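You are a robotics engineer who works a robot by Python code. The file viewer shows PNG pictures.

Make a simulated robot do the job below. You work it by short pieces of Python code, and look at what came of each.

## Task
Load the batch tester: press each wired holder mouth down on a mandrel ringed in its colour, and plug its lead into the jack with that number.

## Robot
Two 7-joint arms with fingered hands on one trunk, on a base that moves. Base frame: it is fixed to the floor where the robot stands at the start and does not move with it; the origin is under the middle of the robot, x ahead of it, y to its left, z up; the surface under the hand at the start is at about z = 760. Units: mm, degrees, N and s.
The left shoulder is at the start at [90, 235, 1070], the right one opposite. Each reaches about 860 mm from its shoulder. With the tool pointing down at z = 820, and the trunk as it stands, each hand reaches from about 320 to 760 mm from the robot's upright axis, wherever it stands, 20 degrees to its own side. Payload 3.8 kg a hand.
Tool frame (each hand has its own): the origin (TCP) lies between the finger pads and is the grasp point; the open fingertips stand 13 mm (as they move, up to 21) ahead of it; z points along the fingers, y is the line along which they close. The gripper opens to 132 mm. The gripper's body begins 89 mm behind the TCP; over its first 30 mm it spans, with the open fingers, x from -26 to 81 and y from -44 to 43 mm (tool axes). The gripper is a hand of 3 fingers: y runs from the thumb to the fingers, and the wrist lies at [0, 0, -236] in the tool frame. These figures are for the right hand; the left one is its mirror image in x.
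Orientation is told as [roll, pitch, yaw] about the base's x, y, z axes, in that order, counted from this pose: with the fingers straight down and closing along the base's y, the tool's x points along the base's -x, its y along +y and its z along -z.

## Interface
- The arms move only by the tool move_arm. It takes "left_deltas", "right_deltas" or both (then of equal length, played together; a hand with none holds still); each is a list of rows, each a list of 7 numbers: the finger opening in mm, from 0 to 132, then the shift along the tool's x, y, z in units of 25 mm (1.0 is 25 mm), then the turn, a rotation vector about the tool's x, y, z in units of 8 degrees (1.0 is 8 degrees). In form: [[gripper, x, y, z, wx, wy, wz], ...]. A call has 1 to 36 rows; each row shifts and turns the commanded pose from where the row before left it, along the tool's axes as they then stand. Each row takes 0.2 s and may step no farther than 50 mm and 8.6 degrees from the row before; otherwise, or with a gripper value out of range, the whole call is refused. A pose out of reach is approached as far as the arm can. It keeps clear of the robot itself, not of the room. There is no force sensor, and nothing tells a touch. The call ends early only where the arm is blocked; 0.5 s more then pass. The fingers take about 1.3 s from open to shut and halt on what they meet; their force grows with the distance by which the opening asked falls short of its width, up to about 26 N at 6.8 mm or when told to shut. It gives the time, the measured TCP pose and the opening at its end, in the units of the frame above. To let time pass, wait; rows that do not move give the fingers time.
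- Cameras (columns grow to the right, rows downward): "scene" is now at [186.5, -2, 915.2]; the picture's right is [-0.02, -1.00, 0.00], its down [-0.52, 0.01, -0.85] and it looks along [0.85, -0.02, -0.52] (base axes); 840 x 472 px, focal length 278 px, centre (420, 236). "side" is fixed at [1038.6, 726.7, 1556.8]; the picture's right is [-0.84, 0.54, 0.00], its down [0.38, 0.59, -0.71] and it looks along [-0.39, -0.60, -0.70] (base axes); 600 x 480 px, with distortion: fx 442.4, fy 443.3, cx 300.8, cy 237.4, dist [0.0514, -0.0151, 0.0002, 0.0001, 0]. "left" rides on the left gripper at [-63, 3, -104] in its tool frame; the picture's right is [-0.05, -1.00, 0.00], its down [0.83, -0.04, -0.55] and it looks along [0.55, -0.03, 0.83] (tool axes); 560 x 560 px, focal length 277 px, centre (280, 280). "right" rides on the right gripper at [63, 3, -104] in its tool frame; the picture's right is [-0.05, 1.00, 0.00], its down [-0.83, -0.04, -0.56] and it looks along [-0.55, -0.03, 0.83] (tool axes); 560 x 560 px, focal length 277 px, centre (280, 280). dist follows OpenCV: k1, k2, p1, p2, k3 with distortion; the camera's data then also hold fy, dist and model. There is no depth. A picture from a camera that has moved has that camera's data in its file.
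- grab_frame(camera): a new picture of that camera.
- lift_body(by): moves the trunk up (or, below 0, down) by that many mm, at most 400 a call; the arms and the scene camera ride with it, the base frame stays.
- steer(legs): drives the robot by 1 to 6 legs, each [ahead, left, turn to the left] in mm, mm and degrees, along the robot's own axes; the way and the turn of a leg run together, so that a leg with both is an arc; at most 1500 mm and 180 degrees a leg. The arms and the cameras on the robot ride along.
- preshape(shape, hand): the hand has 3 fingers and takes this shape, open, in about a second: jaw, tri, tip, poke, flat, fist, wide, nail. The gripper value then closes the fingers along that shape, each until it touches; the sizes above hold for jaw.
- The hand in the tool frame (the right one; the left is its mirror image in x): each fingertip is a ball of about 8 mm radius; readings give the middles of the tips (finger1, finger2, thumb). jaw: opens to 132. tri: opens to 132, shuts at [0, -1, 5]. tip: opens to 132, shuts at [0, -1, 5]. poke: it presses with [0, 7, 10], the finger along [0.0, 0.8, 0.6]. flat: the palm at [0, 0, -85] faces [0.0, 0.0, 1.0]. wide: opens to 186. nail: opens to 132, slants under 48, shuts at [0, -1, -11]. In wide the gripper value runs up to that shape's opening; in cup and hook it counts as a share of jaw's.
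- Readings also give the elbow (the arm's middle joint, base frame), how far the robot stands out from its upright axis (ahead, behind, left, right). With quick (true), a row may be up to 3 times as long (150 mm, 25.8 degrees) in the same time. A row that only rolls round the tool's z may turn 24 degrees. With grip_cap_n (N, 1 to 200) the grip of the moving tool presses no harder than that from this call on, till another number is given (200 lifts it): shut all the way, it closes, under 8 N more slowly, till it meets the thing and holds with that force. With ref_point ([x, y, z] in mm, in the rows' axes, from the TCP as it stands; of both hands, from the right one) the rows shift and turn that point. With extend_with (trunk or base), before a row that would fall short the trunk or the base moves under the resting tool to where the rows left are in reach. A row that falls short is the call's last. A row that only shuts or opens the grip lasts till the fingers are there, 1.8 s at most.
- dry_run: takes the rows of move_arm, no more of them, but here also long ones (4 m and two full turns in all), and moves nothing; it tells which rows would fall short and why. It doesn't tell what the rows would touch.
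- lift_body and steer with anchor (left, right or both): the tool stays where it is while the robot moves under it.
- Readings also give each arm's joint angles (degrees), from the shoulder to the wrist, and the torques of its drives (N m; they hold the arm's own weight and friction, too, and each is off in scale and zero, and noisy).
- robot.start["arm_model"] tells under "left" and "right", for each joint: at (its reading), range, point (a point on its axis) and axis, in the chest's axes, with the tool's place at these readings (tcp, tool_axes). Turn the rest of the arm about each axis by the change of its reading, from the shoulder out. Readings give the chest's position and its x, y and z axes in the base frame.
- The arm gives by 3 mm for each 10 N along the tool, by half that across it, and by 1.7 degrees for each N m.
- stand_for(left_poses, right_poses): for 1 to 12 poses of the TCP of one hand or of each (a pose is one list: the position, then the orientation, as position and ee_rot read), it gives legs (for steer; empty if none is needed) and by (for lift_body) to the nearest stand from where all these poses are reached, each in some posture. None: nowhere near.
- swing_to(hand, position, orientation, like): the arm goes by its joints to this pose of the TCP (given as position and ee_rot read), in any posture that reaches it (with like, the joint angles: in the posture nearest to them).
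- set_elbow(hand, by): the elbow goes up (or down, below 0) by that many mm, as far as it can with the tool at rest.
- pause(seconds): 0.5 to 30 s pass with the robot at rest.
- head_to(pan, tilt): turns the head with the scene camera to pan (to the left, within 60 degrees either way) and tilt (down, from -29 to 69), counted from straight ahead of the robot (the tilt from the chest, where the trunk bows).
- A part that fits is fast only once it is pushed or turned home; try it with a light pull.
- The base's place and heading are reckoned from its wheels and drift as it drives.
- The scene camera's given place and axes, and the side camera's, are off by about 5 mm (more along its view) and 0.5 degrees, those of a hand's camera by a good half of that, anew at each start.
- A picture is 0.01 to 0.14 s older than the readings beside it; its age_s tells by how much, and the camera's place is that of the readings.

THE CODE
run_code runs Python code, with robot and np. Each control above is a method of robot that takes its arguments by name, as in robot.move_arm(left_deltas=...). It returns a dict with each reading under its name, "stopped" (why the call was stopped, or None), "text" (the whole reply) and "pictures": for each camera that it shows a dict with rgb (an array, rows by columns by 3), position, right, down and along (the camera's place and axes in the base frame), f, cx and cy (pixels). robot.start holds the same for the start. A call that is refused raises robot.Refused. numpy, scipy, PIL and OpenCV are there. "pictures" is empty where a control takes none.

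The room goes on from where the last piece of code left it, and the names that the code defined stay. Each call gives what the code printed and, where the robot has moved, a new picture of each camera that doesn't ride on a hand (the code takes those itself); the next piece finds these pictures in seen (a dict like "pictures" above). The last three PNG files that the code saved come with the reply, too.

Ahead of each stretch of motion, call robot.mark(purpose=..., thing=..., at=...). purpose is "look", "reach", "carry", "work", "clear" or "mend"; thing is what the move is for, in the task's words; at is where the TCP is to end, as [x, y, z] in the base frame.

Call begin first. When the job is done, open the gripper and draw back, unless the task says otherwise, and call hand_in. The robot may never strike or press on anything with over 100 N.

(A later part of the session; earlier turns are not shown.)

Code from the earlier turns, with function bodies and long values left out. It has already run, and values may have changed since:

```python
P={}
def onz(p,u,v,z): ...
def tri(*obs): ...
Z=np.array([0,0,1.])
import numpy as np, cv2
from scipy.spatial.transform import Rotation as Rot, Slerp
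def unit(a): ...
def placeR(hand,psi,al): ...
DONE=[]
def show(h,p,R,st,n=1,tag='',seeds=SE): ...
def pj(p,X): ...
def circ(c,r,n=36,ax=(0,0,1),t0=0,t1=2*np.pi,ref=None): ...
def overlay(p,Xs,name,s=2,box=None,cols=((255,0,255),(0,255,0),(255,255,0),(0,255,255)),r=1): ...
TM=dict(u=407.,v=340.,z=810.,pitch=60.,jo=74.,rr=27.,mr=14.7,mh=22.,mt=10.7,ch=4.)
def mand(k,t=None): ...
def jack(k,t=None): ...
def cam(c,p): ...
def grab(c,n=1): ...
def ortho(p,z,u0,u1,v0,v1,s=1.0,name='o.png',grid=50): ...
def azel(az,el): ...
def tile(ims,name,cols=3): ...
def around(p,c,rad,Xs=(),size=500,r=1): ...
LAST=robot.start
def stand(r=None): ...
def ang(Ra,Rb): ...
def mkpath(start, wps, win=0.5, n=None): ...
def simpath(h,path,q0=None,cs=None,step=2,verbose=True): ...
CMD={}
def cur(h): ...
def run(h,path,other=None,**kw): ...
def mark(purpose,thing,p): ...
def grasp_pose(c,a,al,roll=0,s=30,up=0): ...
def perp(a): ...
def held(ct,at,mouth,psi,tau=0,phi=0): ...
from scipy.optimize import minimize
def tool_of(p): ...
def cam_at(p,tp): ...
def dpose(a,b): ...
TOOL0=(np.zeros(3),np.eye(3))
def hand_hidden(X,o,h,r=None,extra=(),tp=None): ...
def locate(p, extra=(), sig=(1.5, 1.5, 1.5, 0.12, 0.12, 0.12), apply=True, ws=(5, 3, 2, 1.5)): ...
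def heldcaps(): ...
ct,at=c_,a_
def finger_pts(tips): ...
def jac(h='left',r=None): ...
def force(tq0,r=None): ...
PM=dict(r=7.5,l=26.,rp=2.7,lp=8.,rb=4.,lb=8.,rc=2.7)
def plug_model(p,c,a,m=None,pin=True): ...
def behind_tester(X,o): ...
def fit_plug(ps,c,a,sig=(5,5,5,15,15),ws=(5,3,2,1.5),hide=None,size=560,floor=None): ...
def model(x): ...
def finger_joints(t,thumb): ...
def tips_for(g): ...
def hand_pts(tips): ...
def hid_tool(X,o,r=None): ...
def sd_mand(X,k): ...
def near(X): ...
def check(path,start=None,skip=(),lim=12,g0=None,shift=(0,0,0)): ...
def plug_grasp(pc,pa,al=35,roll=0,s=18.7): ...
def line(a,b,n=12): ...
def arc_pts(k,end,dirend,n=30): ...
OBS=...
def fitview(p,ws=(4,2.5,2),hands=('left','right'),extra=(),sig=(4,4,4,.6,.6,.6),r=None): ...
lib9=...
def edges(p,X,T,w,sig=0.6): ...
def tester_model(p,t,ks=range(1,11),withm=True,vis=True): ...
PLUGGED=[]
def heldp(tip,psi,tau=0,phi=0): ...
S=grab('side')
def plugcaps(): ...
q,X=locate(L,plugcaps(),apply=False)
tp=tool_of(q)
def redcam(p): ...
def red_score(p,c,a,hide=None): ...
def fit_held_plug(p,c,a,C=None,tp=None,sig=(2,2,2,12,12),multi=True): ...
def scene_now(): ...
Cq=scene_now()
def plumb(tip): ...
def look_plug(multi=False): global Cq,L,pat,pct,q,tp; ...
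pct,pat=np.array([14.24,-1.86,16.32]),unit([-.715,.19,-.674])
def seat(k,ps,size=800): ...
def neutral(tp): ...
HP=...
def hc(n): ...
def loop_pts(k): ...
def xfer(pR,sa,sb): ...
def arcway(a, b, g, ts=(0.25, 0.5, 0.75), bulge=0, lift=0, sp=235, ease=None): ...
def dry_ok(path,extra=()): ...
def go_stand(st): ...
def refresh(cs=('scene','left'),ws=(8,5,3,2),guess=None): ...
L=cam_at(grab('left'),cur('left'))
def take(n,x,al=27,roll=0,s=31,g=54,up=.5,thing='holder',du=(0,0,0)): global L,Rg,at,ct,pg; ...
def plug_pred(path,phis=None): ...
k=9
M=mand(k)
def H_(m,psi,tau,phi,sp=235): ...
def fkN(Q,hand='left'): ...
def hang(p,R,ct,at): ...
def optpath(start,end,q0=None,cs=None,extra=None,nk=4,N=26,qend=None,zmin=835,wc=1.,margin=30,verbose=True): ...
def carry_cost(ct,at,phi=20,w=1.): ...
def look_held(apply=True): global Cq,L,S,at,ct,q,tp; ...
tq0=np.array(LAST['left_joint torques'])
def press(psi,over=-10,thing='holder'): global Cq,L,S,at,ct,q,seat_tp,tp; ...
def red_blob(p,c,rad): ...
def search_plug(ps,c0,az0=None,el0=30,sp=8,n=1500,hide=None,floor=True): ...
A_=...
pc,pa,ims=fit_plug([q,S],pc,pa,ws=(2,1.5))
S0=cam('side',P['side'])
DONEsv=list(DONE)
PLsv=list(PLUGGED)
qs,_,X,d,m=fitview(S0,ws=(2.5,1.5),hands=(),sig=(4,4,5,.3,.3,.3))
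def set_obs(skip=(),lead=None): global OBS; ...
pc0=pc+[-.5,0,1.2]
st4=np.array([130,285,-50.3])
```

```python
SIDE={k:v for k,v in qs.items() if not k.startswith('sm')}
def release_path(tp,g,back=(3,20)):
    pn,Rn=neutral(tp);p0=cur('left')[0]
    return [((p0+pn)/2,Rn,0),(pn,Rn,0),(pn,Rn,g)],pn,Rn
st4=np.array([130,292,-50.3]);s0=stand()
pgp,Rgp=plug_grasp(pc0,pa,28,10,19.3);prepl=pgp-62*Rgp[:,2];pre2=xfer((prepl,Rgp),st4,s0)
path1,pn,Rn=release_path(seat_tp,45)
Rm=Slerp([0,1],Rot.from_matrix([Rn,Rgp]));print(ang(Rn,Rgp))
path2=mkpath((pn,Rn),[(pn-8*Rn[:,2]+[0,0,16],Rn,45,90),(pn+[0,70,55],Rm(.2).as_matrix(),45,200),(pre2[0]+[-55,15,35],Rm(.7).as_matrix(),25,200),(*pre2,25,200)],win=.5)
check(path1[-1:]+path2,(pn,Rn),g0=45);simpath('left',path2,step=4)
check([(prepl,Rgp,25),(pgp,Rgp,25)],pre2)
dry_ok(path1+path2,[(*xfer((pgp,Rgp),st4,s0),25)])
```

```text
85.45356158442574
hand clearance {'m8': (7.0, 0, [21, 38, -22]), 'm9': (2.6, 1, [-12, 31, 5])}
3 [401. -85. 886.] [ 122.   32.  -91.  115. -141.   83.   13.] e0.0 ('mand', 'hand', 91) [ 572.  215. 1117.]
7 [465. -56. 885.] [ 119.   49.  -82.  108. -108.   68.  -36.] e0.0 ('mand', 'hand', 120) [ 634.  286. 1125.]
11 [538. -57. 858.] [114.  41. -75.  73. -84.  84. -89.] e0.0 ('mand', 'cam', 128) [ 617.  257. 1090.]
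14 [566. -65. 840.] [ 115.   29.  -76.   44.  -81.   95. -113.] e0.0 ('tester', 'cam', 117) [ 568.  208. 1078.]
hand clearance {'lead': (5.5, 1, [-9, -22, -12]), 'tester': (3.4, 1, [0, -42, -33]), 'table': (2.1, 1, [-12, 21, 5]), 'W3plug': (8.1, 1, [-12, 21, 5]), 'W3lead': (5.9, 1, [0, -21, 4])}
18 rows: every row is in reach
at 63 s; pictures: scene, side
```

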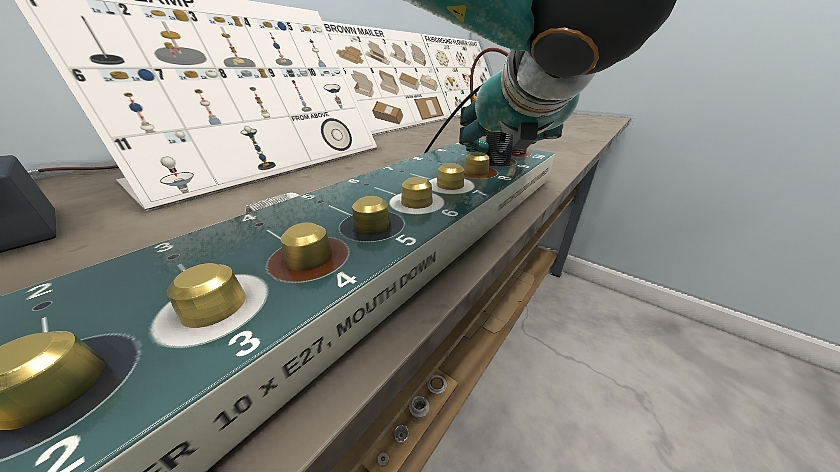

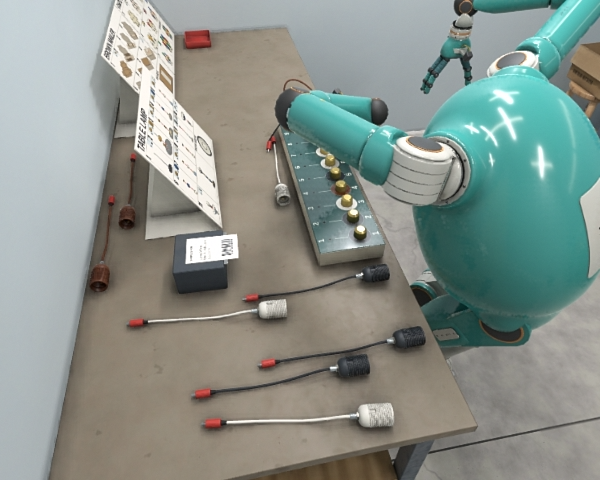

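```python
q_seat=q
mark('clear','black holder',path2[3][0]);r=run('left',path1+path2)
mark('reach','plug of the black holder',pgp);go_stand(st4)
refresh(cs=('scene',))
def look_lying_plug(extra_views=(),search=True):
    global L,q,pc,pa,S
    L=grab('left');S=grab('side');q,X=locate(L,sig=(2.5,2.5,2.5,.15,.15,.15),ws=(9,5,3,1.5))
    hid=lambda X:hand_hidden(X,q['position'],'left',tp=cur('left'))
    vs=[q]+list(extra_views);hs=[hid]+[None]*len(extra_views)
    if search: pc,pa=search_plug(vs,pc+13*pa,np.degrees(np.arctan2(pa[1],pa[0])),np.degrees(np.arcsin(pa[2])),5,500,hide=hs)
    pc,pa,ims=fit_plug(vs,pc,pa,ws=(2.5,1.5),hide=hs)
    tile([overlay(q,[X],None,1.7),np.concatenate([cv2.resize(i,(476,476)) for i in ims[:2]],0)],'a.png')
look_lying_plug([q_seat])
```

```text
t 67.7 stopped None | tcp [563.78 -66.21 841.48] z [-0.13  0.11 -0.99] grip 25.0 q [118.7, 29.7, -86.2, 45.0, -72.2, 91.0, -112.9] elb [ 569.  206. 1095.]
   off cmd [-2.35 -1.31  1.65] 0.28 deg
leg [ 65.4 -54.5  -0. ]
{} None [129.27 297.39 -50.18]
drift [0.63 0.76 0.04] [0.09 0.07 0.05]
scene n 426 d [ 0.03 -0.49 -0.19 -0.1   0.02 -0.09] med 0.24
stand [129.69 297.93 -50.13] ({'table': 50, 'tester': 65}, 'knee u', 358, 'shoulder', array([ 353.,  409., 1058.]))
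locate n 199 true-cmd [-1.05 -0.04  0.85 -0.02  0.05 -0.01] pic-cmd [1.52 0.52 0.12] sd [0.39 0.41 0.34]
[(np.float64(45.0), [558.0, -137.0, 772.0, -109.0, 27.0]), (np.float64(45.0), [558.0, -137.0, 772.0, -109.0, 27.0]), (np.float64(45.0), [558.0, -137.0, 772.0, -109.0, 27.0])]
plug mid [ 558.3  -137.48  771.41] axis [-0.29 -0.85  0.43] az -109 el 25 tip [ 564.6  -119.19  762.27] sd [0.11 0.17 0.2  0.83 0.61]
at 69 s; pictures: scene, side, a.png
```

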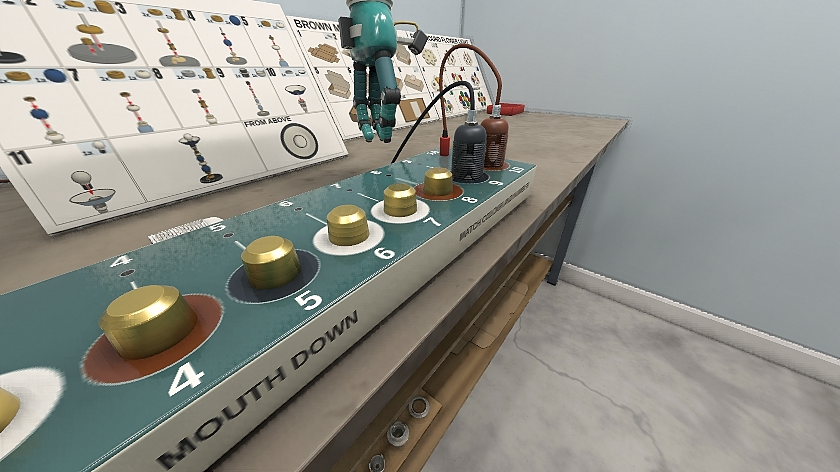

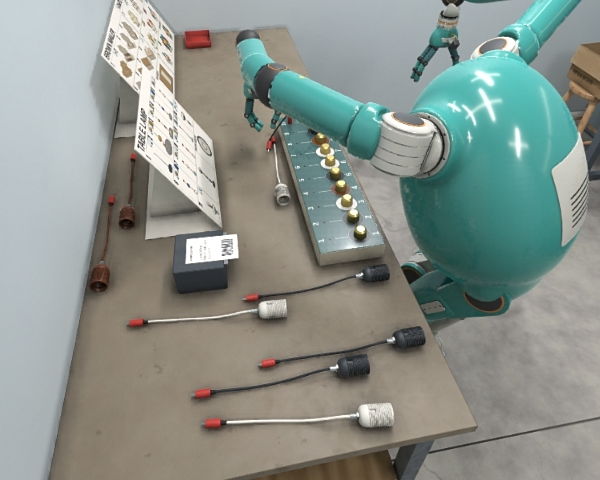

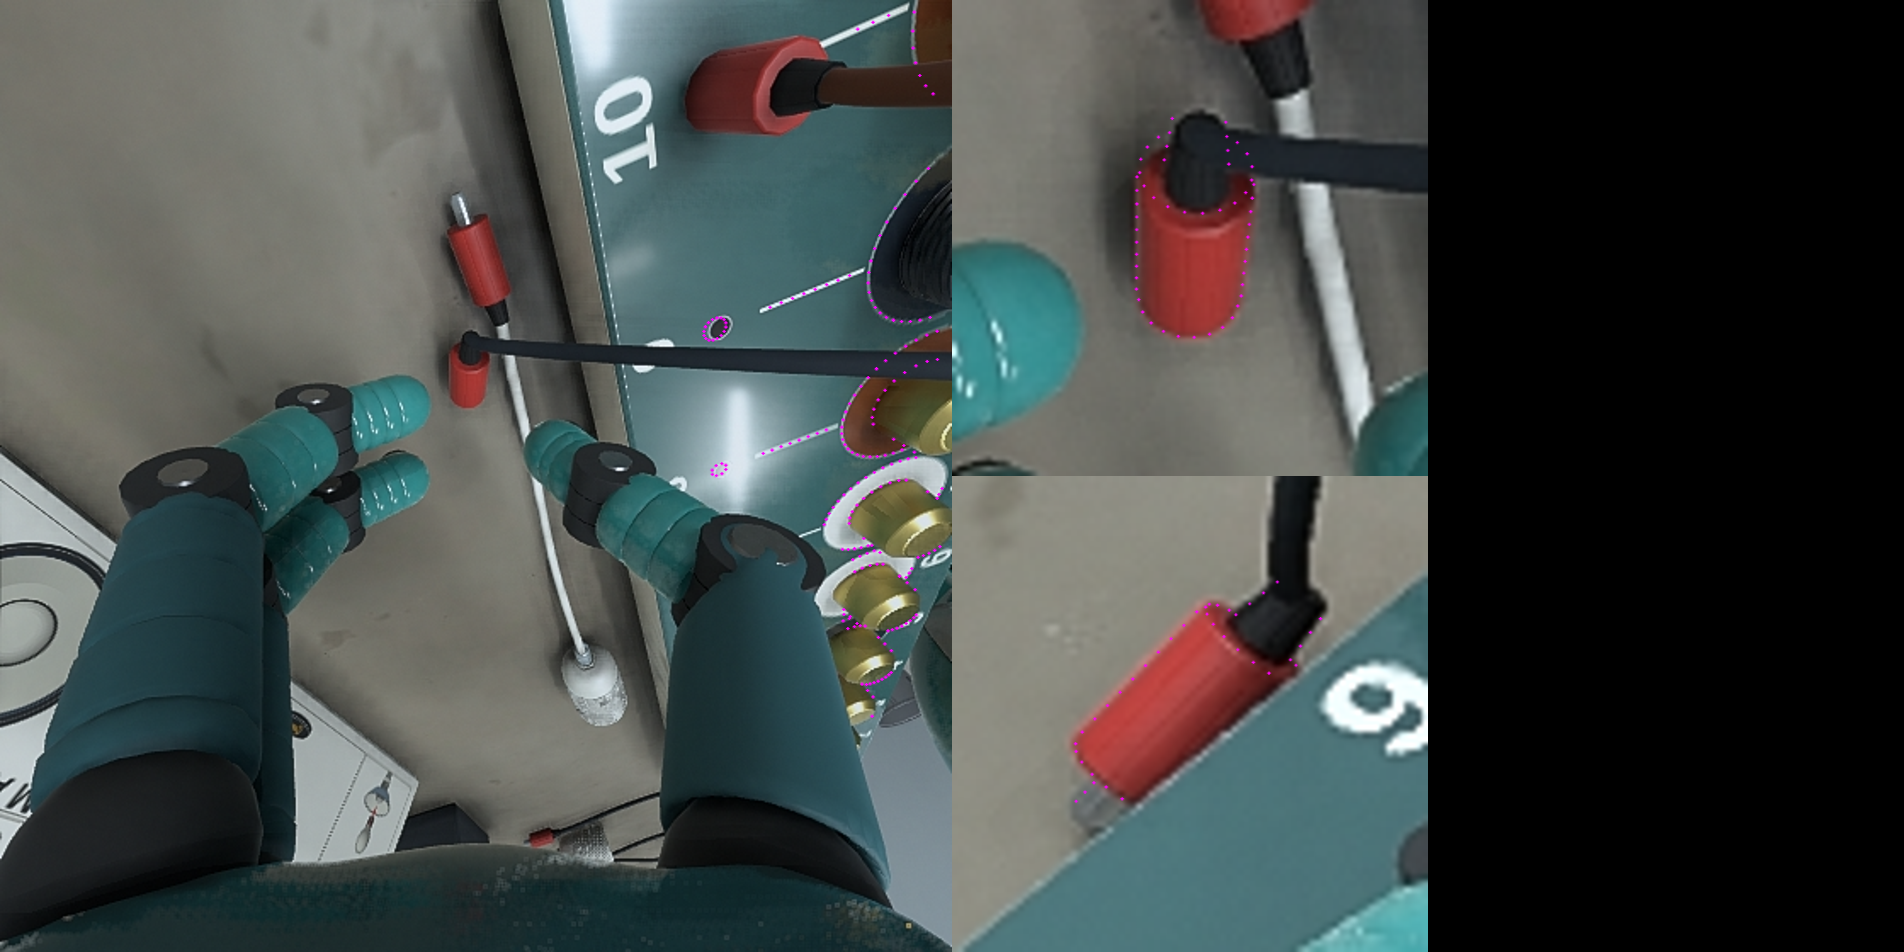

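```python
def take_plug(al=33,roll=0,s=19.,g=25,thing='plug',up=.3):
    global pgp,Rgp,pct,pat,L
    pgp,Rgp=plug_grasp(pc+[0,0,up],pa,al,roll,s);set_obs(lead=(k,pc+34*pa))
    path=mkpath(cur('left'),[(pgp-26*Rgp[:,2],Rgp,g,110),(pgp,Rgp,g,60)],win=.4);check(path)
    path+=[(pgp,Rgp,g),(pgp,Rgp,0)];dry_ok(path);mark('reach',thing,pgp)
    r=run('left',path);print(r['left_fingertips']);L=grab('left')
    pct,pat,ims=fit_held_plug(L,Rgp.T@(pc-pgp),Rgp.T@pa);tile([overlay(L,[],None,1.43)]+ims,'a.png')
take_plug(29,10,19.3,24,'plug of the black holder')
J=jack(9);set_obs()
def plug_carry(psi,h=8):
    hov=heldp(J+[0,0,h],psi);Rm=Slerp([0,1],Rot.from_matrix([Rgp,hov[1]]));d=hov[0]-pgp
    wps=[(pgp-30*Rgp[:,2],Rm(.08).as_matrix(),0,120),(pgp+d*[.25,.25,0]+[0,0,72],Rm(.45).as_matrix(),0,160),(hov[0]-d*[.15,.15,0]+[0,0,18],Rm(.95).as_matrix(),0,160),(*hov,0,60)]
    path=mkpath(cur('left'),wps,win=.5);check(path+[(*heldp(J-[0,0,8.4],psi),0)])
    print('tip',[np.round(p+R@(pct-8*pat)).tolist() for p,R,g in path[::2]]);return path
path=plug_carry(-102);simpath('left',path,step=4);dry_ok(path,[(*heldp(J-[0,0,16],-102),0)])
```

```text
hand clearance {'lead': (4.5, 3, [-9, -20, -16]), 'tester': (2.9, 5, [0, -38, -28]), 'table': (2.4, 5, [-12, 20, 5]), 'W3plug': (6.8, 5, [-12, 20, 5]), 'W3lead': (6.4, 5, [0, -21, 4])}
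8 rows: every row is in reach
t 71.7 stopped None | tcp [ 555.9  -144.02  777.48] z [-0.12  0.11 -0.99] grip 7.0 q [113.5, 28.3, -87.5, 46.3, -74.6, 85.6, -112.4] elb [ 567.  125. 1060.]
   off cmd [-1.12 -0.61 -1.55] 0.31 deg
[[-12.6, 8.9, 5.6], [11.8, 12.0, 4.8], [0.1, -14.1, 3.5]]
plug in hand [16.17 -1.8  13.67] [-0.72  0.17 -0.67] alpha 42.0 s=18.7 at [2.66 1.43 1.15] sd [0.69 0.13 1.01 0.86 0.68]
hand clearance {'table': (4.9, 0, [-12, 12, 5]), 'tester': (2.7, 12, [12, 12, 5]), 'W3plug': (0.3, 0, [-12, 12, 5]), 'W3lead': (2.6, 0, [0, -12, 4])}
tip [[561.0, -120.0, 765.0], [559.0, -125.0, 795.0], [542.0, -127.0, 821.0], [517.0, -132.0, 830.0], [493.0, -137.0, 832.0], [482.0, -138.0, 819.0]]
3 [ 548. -144.  831.] [ 115.   44.  -83.   73.  -78.   73. -101.] e0.0 ('tester', 'hand', 106) [ 624.  183. 1095.]
7 [ 502. -140.  861.] [ 103.   59.  -73.  108. -107.   49.  -77.] e0.0 ('mand', 'hand', 101) [ 671.  272. 1068.]
11 [ 479. -138.  847.] [  94.   59.  -70.  115. -126.   45.  -66.] e0.0 ('tester', 'hand', 75) [ 673.  287. 1028.]
12 rows: every row is in reach
at 72 s; pictures: scene, side, a.png
```

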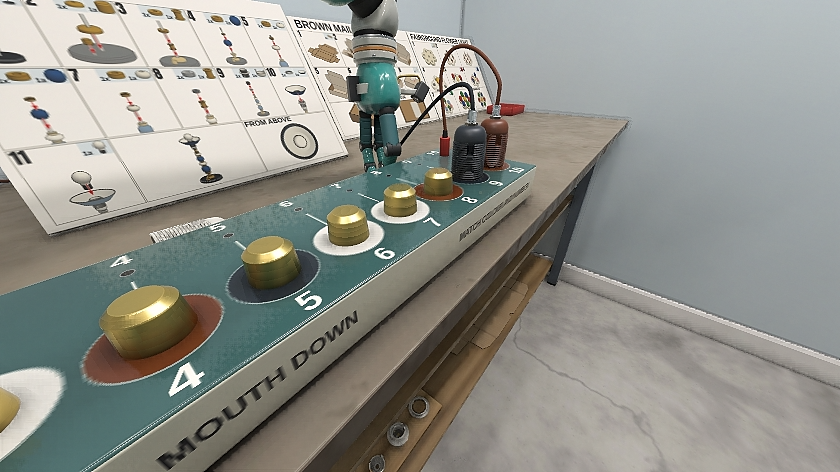

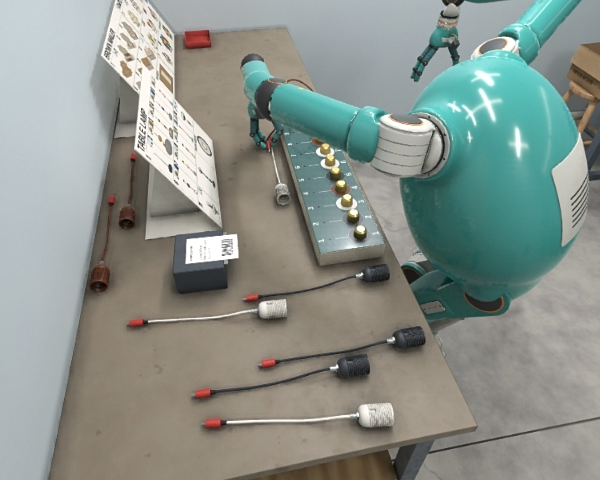

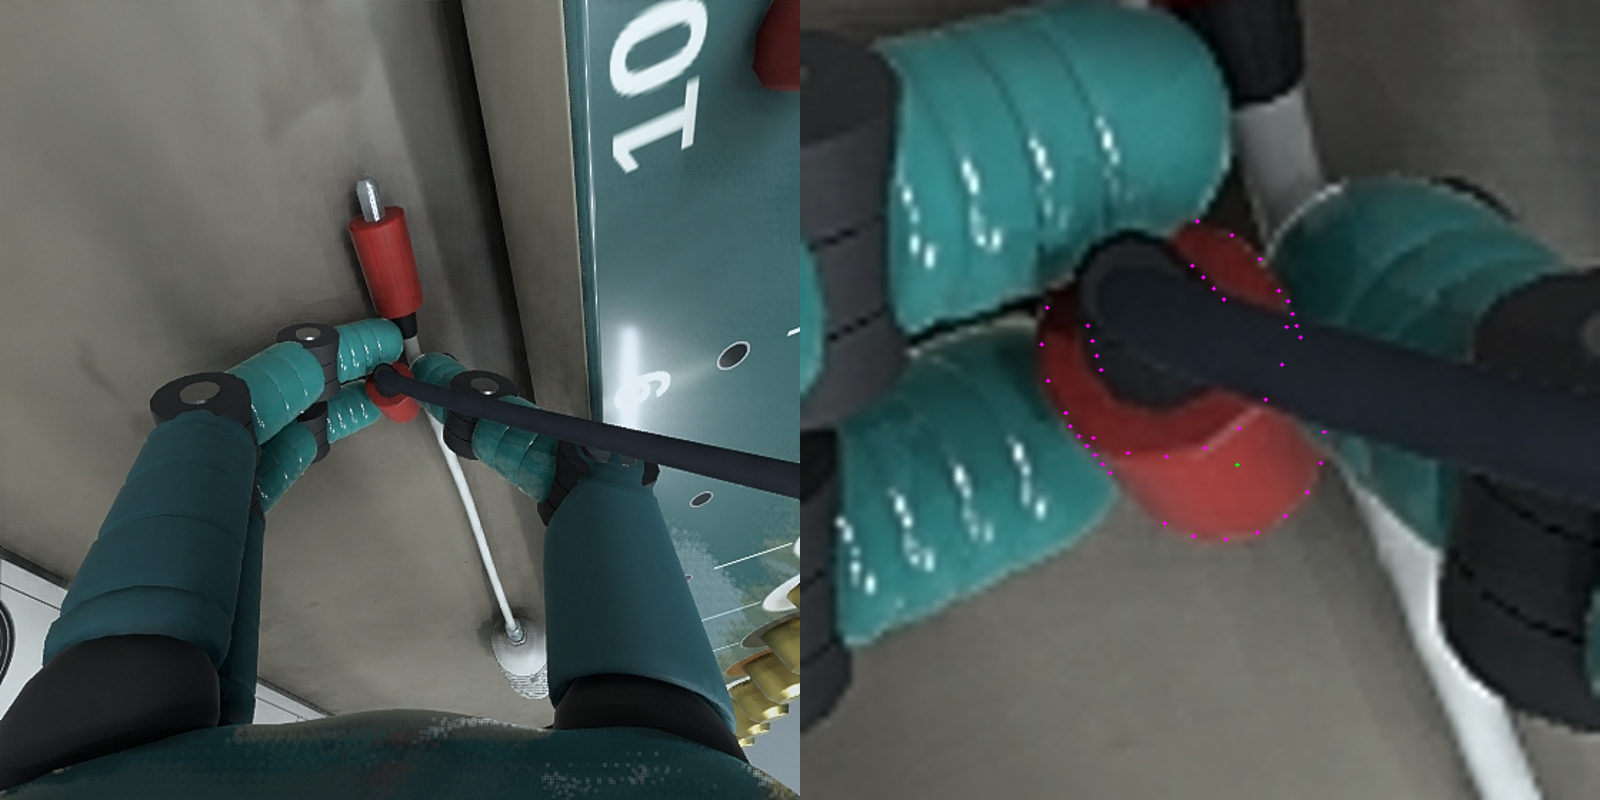

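```python
def plugcaps():
    p,R=cur('left');return [(p+R@(pct+pat*3),p+R@(pct+pat*30),8.5)]
def look_plug(multi=True,apply=True):
    global pct,pat,L,q,Cq,tp
    L=grab('left');Cq=scene_now();q,X=locate(L,plugcaps(),apply=apply,sig=(2,2,2,.15,.15,.15),ws=(7,4,2,1.5));tp=tool_of(q)
    if multi: pct,pat,_=fit_held_plug(L,pct,pat)
    pct,pat,ims=fit_held_plug(L,pct,pat,Cq,tp,multi=False)
    print('tip-J',tp[0]+tp[1]@(pct-PM['lp']*pat)-J,'axis',tp[1]@pat);tile([cv2.resize(i,(640,640)) for i in ims]+[cv2.resize(overlay(q,[X],None,3,(180,200,420,440)),(640,640))],'a.png')
path=plug_carry(-102,7)
mark('carry','plug of the black holder',heldp(J-[0,0,8.4],-102)[0])
r=run('left',path);print(r['left_fingertips']);tq0=np.array(r['left_joint torques'])
look_plug()
```

```text
hand clearance {'table': (4.9, 0, [-12, 12, 5]), 'tester': (2.7, 12, [12, 12, 5]), 'W3plug': (0.3, 0, [-12, 12, 5]), 'W3lead': (2.6, 0, [0, -12, 4])}
tip [[561.0, -120.0, 765.0], [559.0, -125.0, 795.0], [542.0, -127.0, 821.0], [517.0, -132.0, 829.0], [493.0, -137.0, 831.0], [482.0, -138.0, 818.0]]
t 75.2 stopped None | tcp [ 481.29 -137.8   846.08] z [-0.16 -0.73 -0.67] grip 5.4 q [103.0, 61.1, -80.6, 115.5, -127.5, 38.6, -59.2] elb [ 673.  280. 1061.]
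   off cmd [2.09 0.52 0.14] 0.13 deg
[[-12.3, 2.4, 1.8], [12.0, 15.3, 7.0], [0.2, -6.8, 2.1]]
locate n 122 true-cmd [ 2.1  -0.32  0.52  0.02 -0.09 -0.52] pic-cmd [ 4.48 -0.04  0.32] sd [0.37 0.41 0.22]
plug in hand [14.48  0.38 14.35] [-0.59  0.05 -0.81] alpha 53.9 s=18.7 at [ 3.52  1.34 -0.77] sd [1.04 0.2  1.47 0.11 0.45]
plug in hand [14.6   0.23 14.61] [-0.59  0.06 -0.81] alpha 53.7 s=18.7 at [ 3.6   1.41 -0.47] sd [0.28 0.23 0.38 0.31 0.62]
tip-J [ 3.51 -4.5   8.59] axis [-0.03  0.22  0.98]
at 75 s; pictures: scene, side, a.png
```

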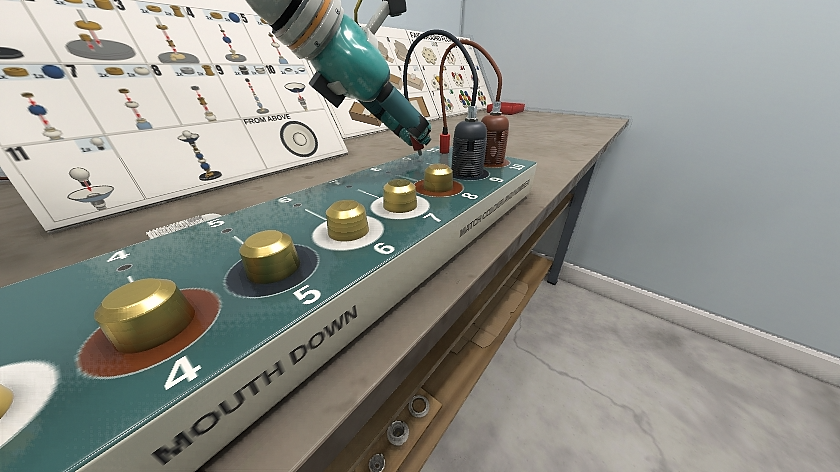

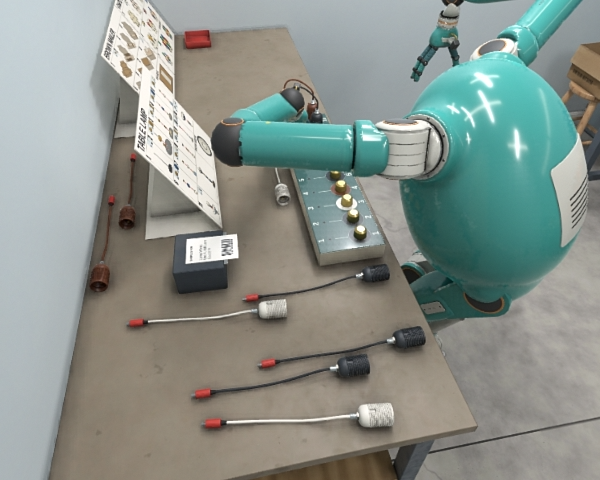

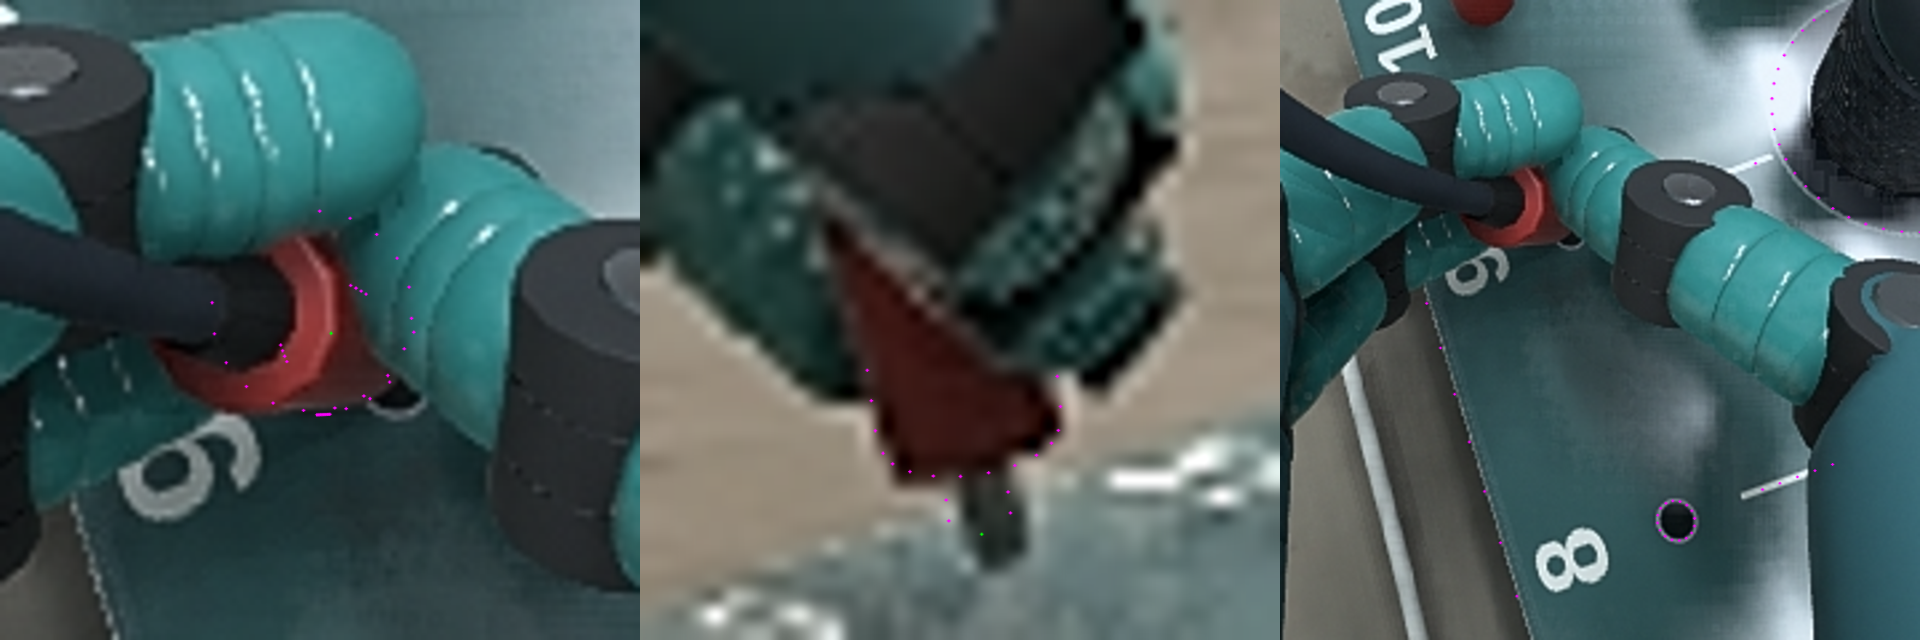

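```python
def in_tool(C,tp):
    Ct={k:v for k,v in C.items() if not k.startswith('sm')};Ct['position']=tp[1].T@(C['position']-tp[0])
    for k in ('right','down','along'): Ct[k]=tp[1].T@C[k]
    return Ct
def search_held(L,Cq,tp,c,a,n=1500,sp=2.5,sa=12):
    vs=[redcam(cam_at(L,TOOL0))]+([redcam(in_tool(Cq,tp))] if Cq is not None else []);e1,e2=perp(a);rng=np.random.default_rng(0)
    def ca(x):
        a2=unit(a+np.radians(x[3])*e1+np.radians(x[4])*e2);return c+13*a+x[:3]-13*a2,a2
    sg=np.array([sp,sp,sp,sa,sa]);sc=lambda y:sum(red_score(v,*ca(y)) for v in vs)-.3*((y/sg)**2).sum()
    ys=sorted([(sc(y),y) for y in rng.normal(size=(n,5))*sg*.8],key=lambda t:-t[0]);k=np.array([1,1,1,4,4.])
    rs=[minimize(lambda z:-sc(z*k),y/k,method='Nelder-Mead',options=dict(maxfev=350,initial_simplex=y/k+np.r_[np.zeros((1,5)),np.eye(5)*.7])) for s_,y in ys[:5]]
    rs.sort(key=lambda r:r.fun);print([round(-r.fun,1) for r in rs]);return ca(rs[0].x*k)
c1,a1=search_held(L,Cq,tp,pct,pat);print(c1,a1)
pct,pat,ims=fit_held_plug(L,c1,a1,Cq,tp,multi=False,sig=(3,3,3,12,12))
print('tip-J',tp[0]+tp[1]@(pct-PM['lp']*pat)-J,'axis',tp[1]@pat);tile(ims,'a.png')
for i,t in enumerate(LAST['left_fingertips']):
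    t=np.array(t);k1=finger_joints(t,i==2)[0]
    for u_ in (0,.4,.8):
        w=t+(k1-t)*u_-pct;print(i,u_,'s %.1f r %.1f'%(w@pat,np.linalg.norm(w-pat*(w@pat))),np.round(unit(w-pat*(w@pat)),2))
```

```text
[np.float64(38.6), np.float64(38.6), np.float64(38.5), np.float64(38.4), np.float64(27.2)]
[15.19  3.82 16.68] [-0.56  0.1  -0.83]
plug in hand [14.94  0.77 16.11] [-0.54  0.24 -0.81] alpha 53.9 s=18.7 at [4.84 5.19 1.  ] sd [0.26 0.34 0.34 0.59 1.77]
tip-J [ 2.41 -5.31  7.47] axis [0.15 0.18 0.97]
0 0 s 26.6 r 15.5 [-0.83 -0.3   0.47]
0 0.4 s 32.2 r 13.1 [-0.75  0.29  0.59]
0 0.8 s 37.7 r 16.4 [-0.42  0.76  0.5 ]
1 0 s 12.4 r 12.2 [0.31 0.95 0.07]
1 0.4 s 19.9 r 19.0 [ 0.41  0.91 -0.01]
1 0.8 s 27.5 r 26.0 [ 0.46  0.89 -0.05]
2 0 s 17.5 r 12.8 [-0.41 -0.91  0.01]
2 0.4 s 22.2 r 18.0 [-0.15 -0.97 -0.18]
2 0.8 s 27.0 r 24.1 [-0.01 -0.96 -0.28]
at 75 s; pictures: a.png
```

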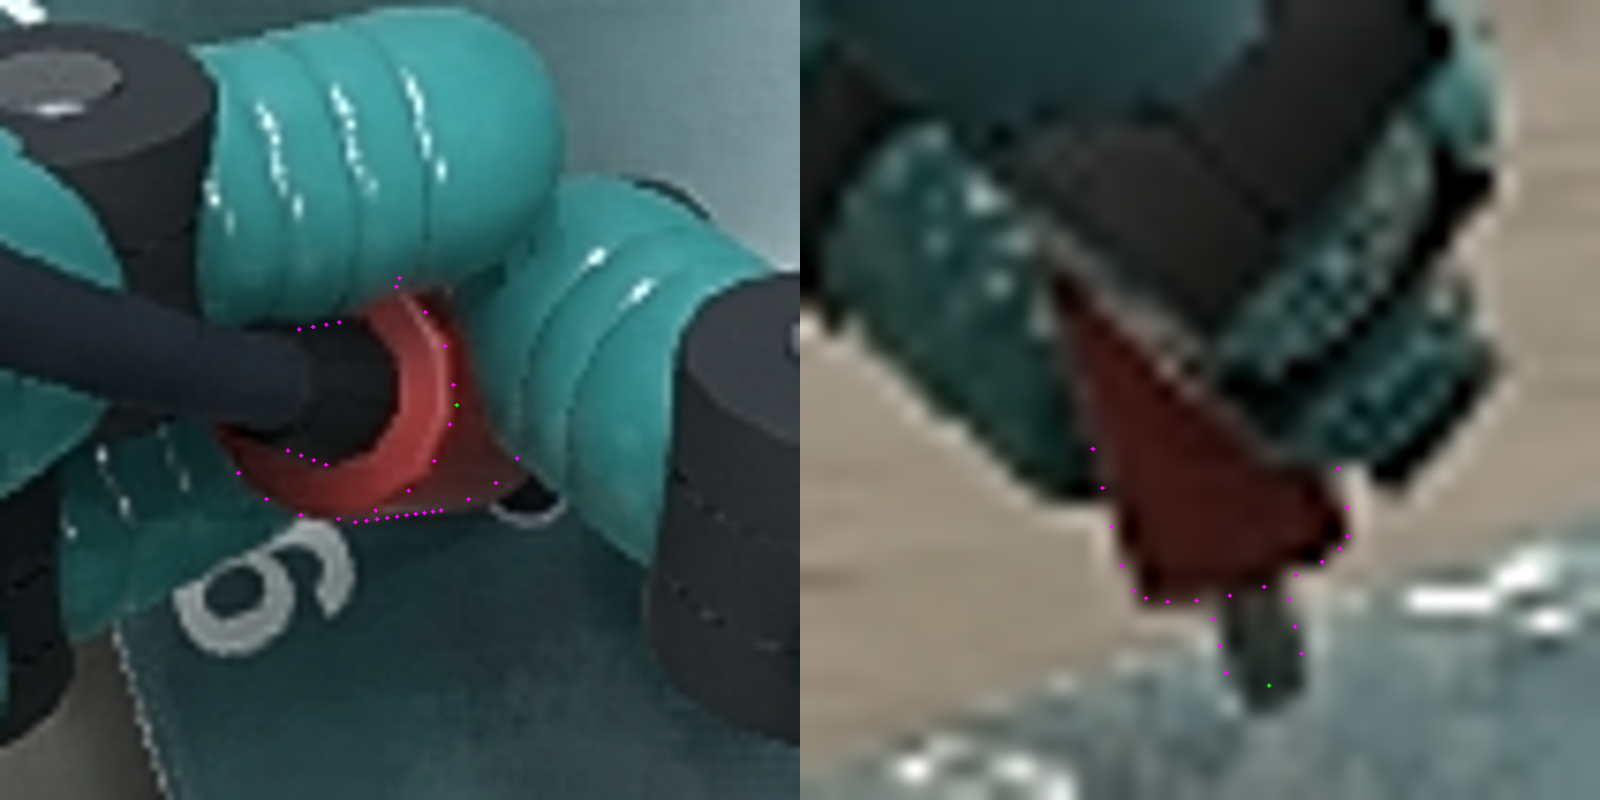

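```python
def look_plug(multi=True,apply=True):
    global pct,pat,L,q,Cq,tp
    L=grab('left');Cq=scene_now();q,X=locate(L,plugcaps(),apply=apply,sig=(2,2,2,.15,.15,.15),ws=(7,4,2,1.5));tp=tool_of(q)
    if multi: pct,pat=search_held(L,Cq,tp,pct,pat,800)
    pct,pat,ims=fit_held_plug(L,pct,pat,Cq,tp,multi=False,sig=(3,3,3,12,12))
    if multi: pct,pat,ims=fit_held_plug(L,pct,pat,Cq,tp,multi=False,sig=(3,3,3,12,12))
    print('tip-J',tp[0]+tp[1]@(pct-PM['lp']*pat)-J,'axis',tp[1]@pat);tile([cv2.resize(i,(640,640)) for i in ims]+[cv2.resize(overlay(q,[X],None,3,(180,200,420,440)),(640,640))],'a.png')
hov=plumb(J+[0,0,3.3])
path=mkpath(cur('left'),[(*hov,0,20,22)],win=.3);check(path+[(*plumb(J-[0,0,8.4]),0)]);dry_ok(path,[(*plumb(J-[0,0,16]),0)])
r=run('left',path);print(r['left_fingertips']);tq0=np.array(r['left_joint torques'])
look_plug(False)
```

```text
hand clearance {'tester': (4.5, 5, [12, 11, 5])}
5 rows: every row is in reach
t 76.4 stopped None | tcp [ 472.36 -139.92  840.68] z [-0.05 -0.59 -0.81] grip 5.4 q [111.6, 54.9, -84.1, 112.1, -117.3, 51.9, -64.4] elb [ 659.  239. 1086.]
   off cmd [-2.16 -1.09 -1.31] 0.49 deg
[[-12.1, 1.8, 2.3], [12.0, 15.3, 7.0], [0.2, -6.8, 2.1]]
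locate n 138 true-cmd [-1.56 -0.49  0.46 -0.01 -0.02 -0.23] pic-cmd [ 0.98 -0.18  0.34] sd [0.35 0.37 0.19]
plug in hand [14.87  0.49 15.87] [-0.54  0.25 -0.8 ] alpha 53.2 s=18.7 at [4.72 5.2  0.89] sd [0.26 0.38 0.36 0.52 1.92]
tip-J [-1.91 -0.21  3.92] axis [ 0.01 -0.01  1.  ]
at 76 s; pictures: scene, side, a.png
```

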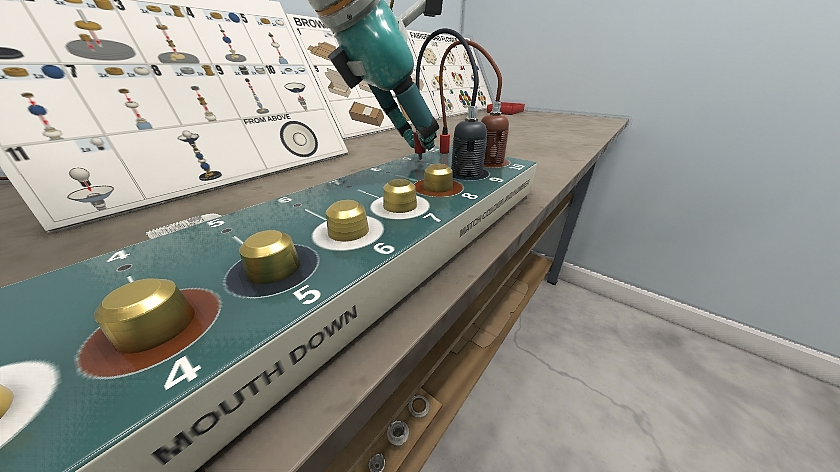

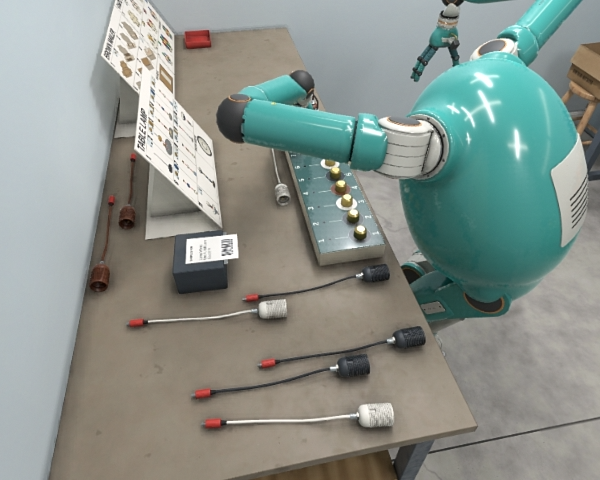

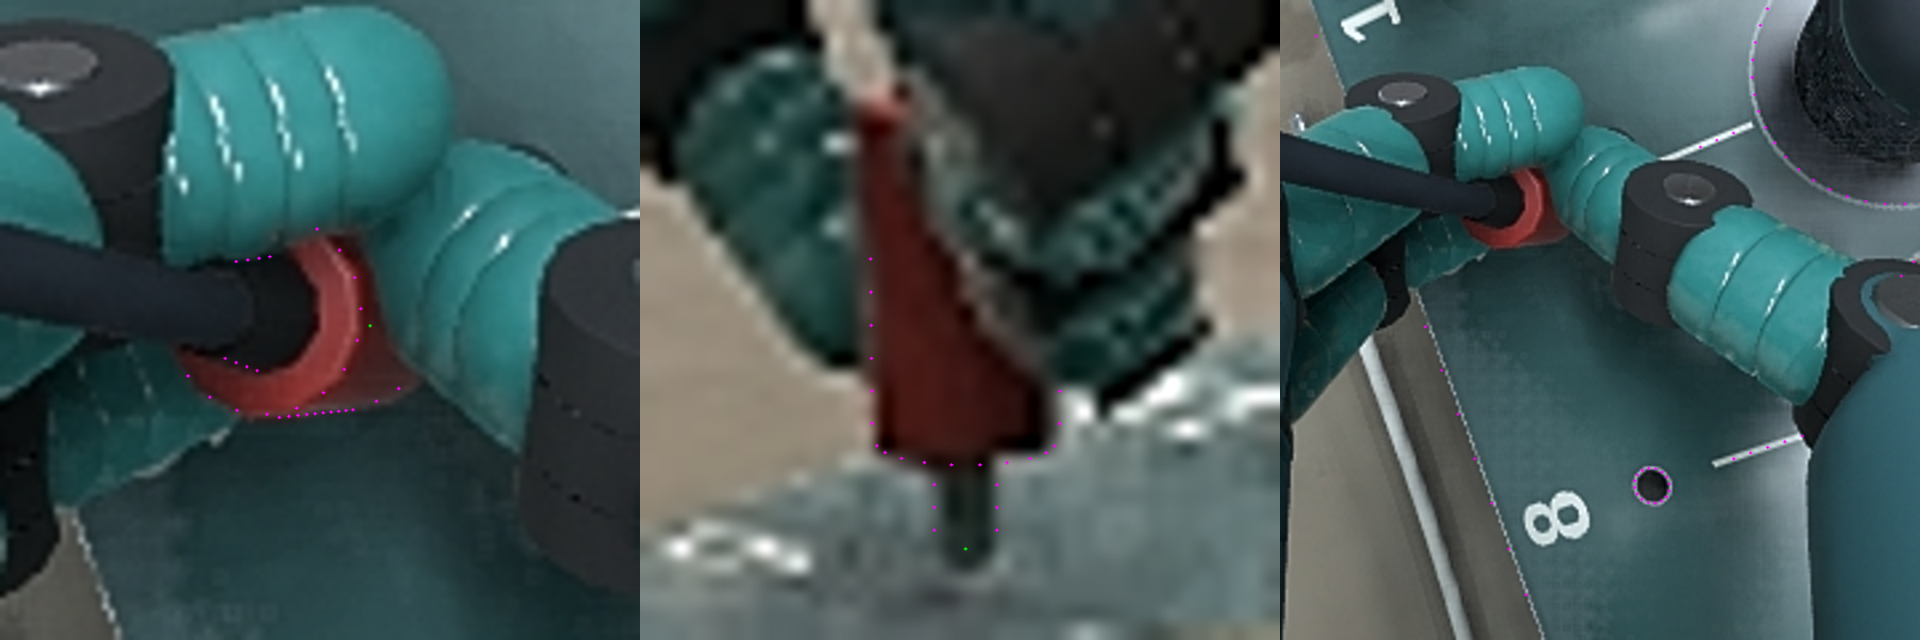

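```python
src=lib9[lib9.index('def tester_model'):].replace("    X=np.concatenate(Xs);W=np.concatenate(Ws)\n","    add(seg([t['be'],-230,t['z']],[t['be'],370,t['z']],60),.35*(p['position'][0]<512 and p['position'][2]>860 and p['f']<300 and p['cx']<300),True)\n    X=np.concatenate(Xs);W=np.concatenate(Ws)\n");exec(src);TM['be']=515.
ortho(q,809.4,370,525,-150,-40,9,'a.png',5)
tile([around(Cq,J+[0,0,6],18,[circ(J,3.55,16)[0],(tp[0]+tp[1]@(pct-9.5*pat))[None]],800)],'b.png')
X,T,W=tester_model(q,TM);W[hand_hidden(X,q['position'],'left',extra=plugcaps(),tp=tp)]=0;e=edges(q,X,T,2);k_=(W>0)&(e[2]>.3)
for Xi,ei,ni in list(zip(X[k_],e[0][k_],e[1][k_]))[::3]:
    Y=onz(q,*ei,Xi[2]);print(np.round(Xi,1),np.round(Y-Xi,2)[:2],end=' | ')
```

```text
[384.  -32.9 809.4] [0. 0.] | [391.4 -40.4 809.4] [0.02 0.02] | [401.1 -44.5 809.4] [0.04 0.13] | [482.  -21.6 809.4] [-0.06  0.83] | [380.4 -83.  809.4] [-0.04 -0.01] | [384.3 -92.7 809.4] [-0.04 -0.03] | [ 391.5 -100.2  809.4] [-0.07 -0.11] | [ 401.1 -104.2  809.4] [-0.04 -0.15] | [ 411.5 -104.3  809.4] [ 0.04 -0.34] | [380.  -76.1 809.4] [-0.12 -0.01] | [479.3 -81.  809.4] [-0.09 -0.12] | [483.2 -81.1 809.4] [-0.02  0.03] | [484.8 -77.4 809.4] [0.01 0.  ] | [482.  -74.6 809.4] [0.1  0.33] | [478.4 -76.1 809.4] [-0.22  0.13] | [453.4 -78.1 809.4] [-0.01 -0.07] | [463.8 -78.1 809.4] [-0.01 -0.16] | [ 421.2 -160.4  809.4] [ 0.1  -0.18] | [ 428.7 -153.2  809.4] [ 0.3  -0.23] | [ 432.7 -143.6  809.4] [ 0.29 -0.07] | [ 432.8 -133.2  809.4] [0.35 0.08] | [ 428.9 -123.5  809.4] [0.43 0.31] | [ 421.7 -116.   809.4] [0.29 0.45] | [ 412.1 -112.   809.4] [0.13 0.53] | [ 401.7 -111.9  809.4] [-0.06  0.56] | [ 442.8 -138.1  809.4] [-0.   -0.21] | [ 428.7 -213.2  809.4] [-0.09  0.08] | [ 432.7 -203.6  809.4] [-0.16  0.05] | [ 432.8 -193.2  809.4] [0.02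 0.  ] | [ 428.9 -183.5  809.4] [0.14 0.1 ] | [ 421.7 -176.   809.4] [0.24 0.43] | [ 412.1 -172.   809.4] [0.11 0.7 ] | [ 380.5 -192.6  809.4] [-0.59  0.18] | [ 446.4 -198.1  809.4] [ 0.01 -0.11] | [ 456.8 -198.1  809.4] [ 0.02 -0.27] | [ 515.  -215.   809.4] [-1.23  0.15] | [ 515.  -115.   809.4] [-1.02  0.01] | [515.  -85.  809.4] [-0.61 -0.02] | [515.  -55.  809.4] [-0.28 -0.02] | [396.1 -29.  809.4] [-0. -0.] | [410.6  -9.2 831.7] [0.03 0.05] | [404.8 -68.5 831.7] [-0.01  0.15] | [399.  -72.  831.7] [-0.06  0.06] | [396.8 -78.4 831.7] [0.51 0.09] |
at 76 s; pictures: a.png, b.png
```

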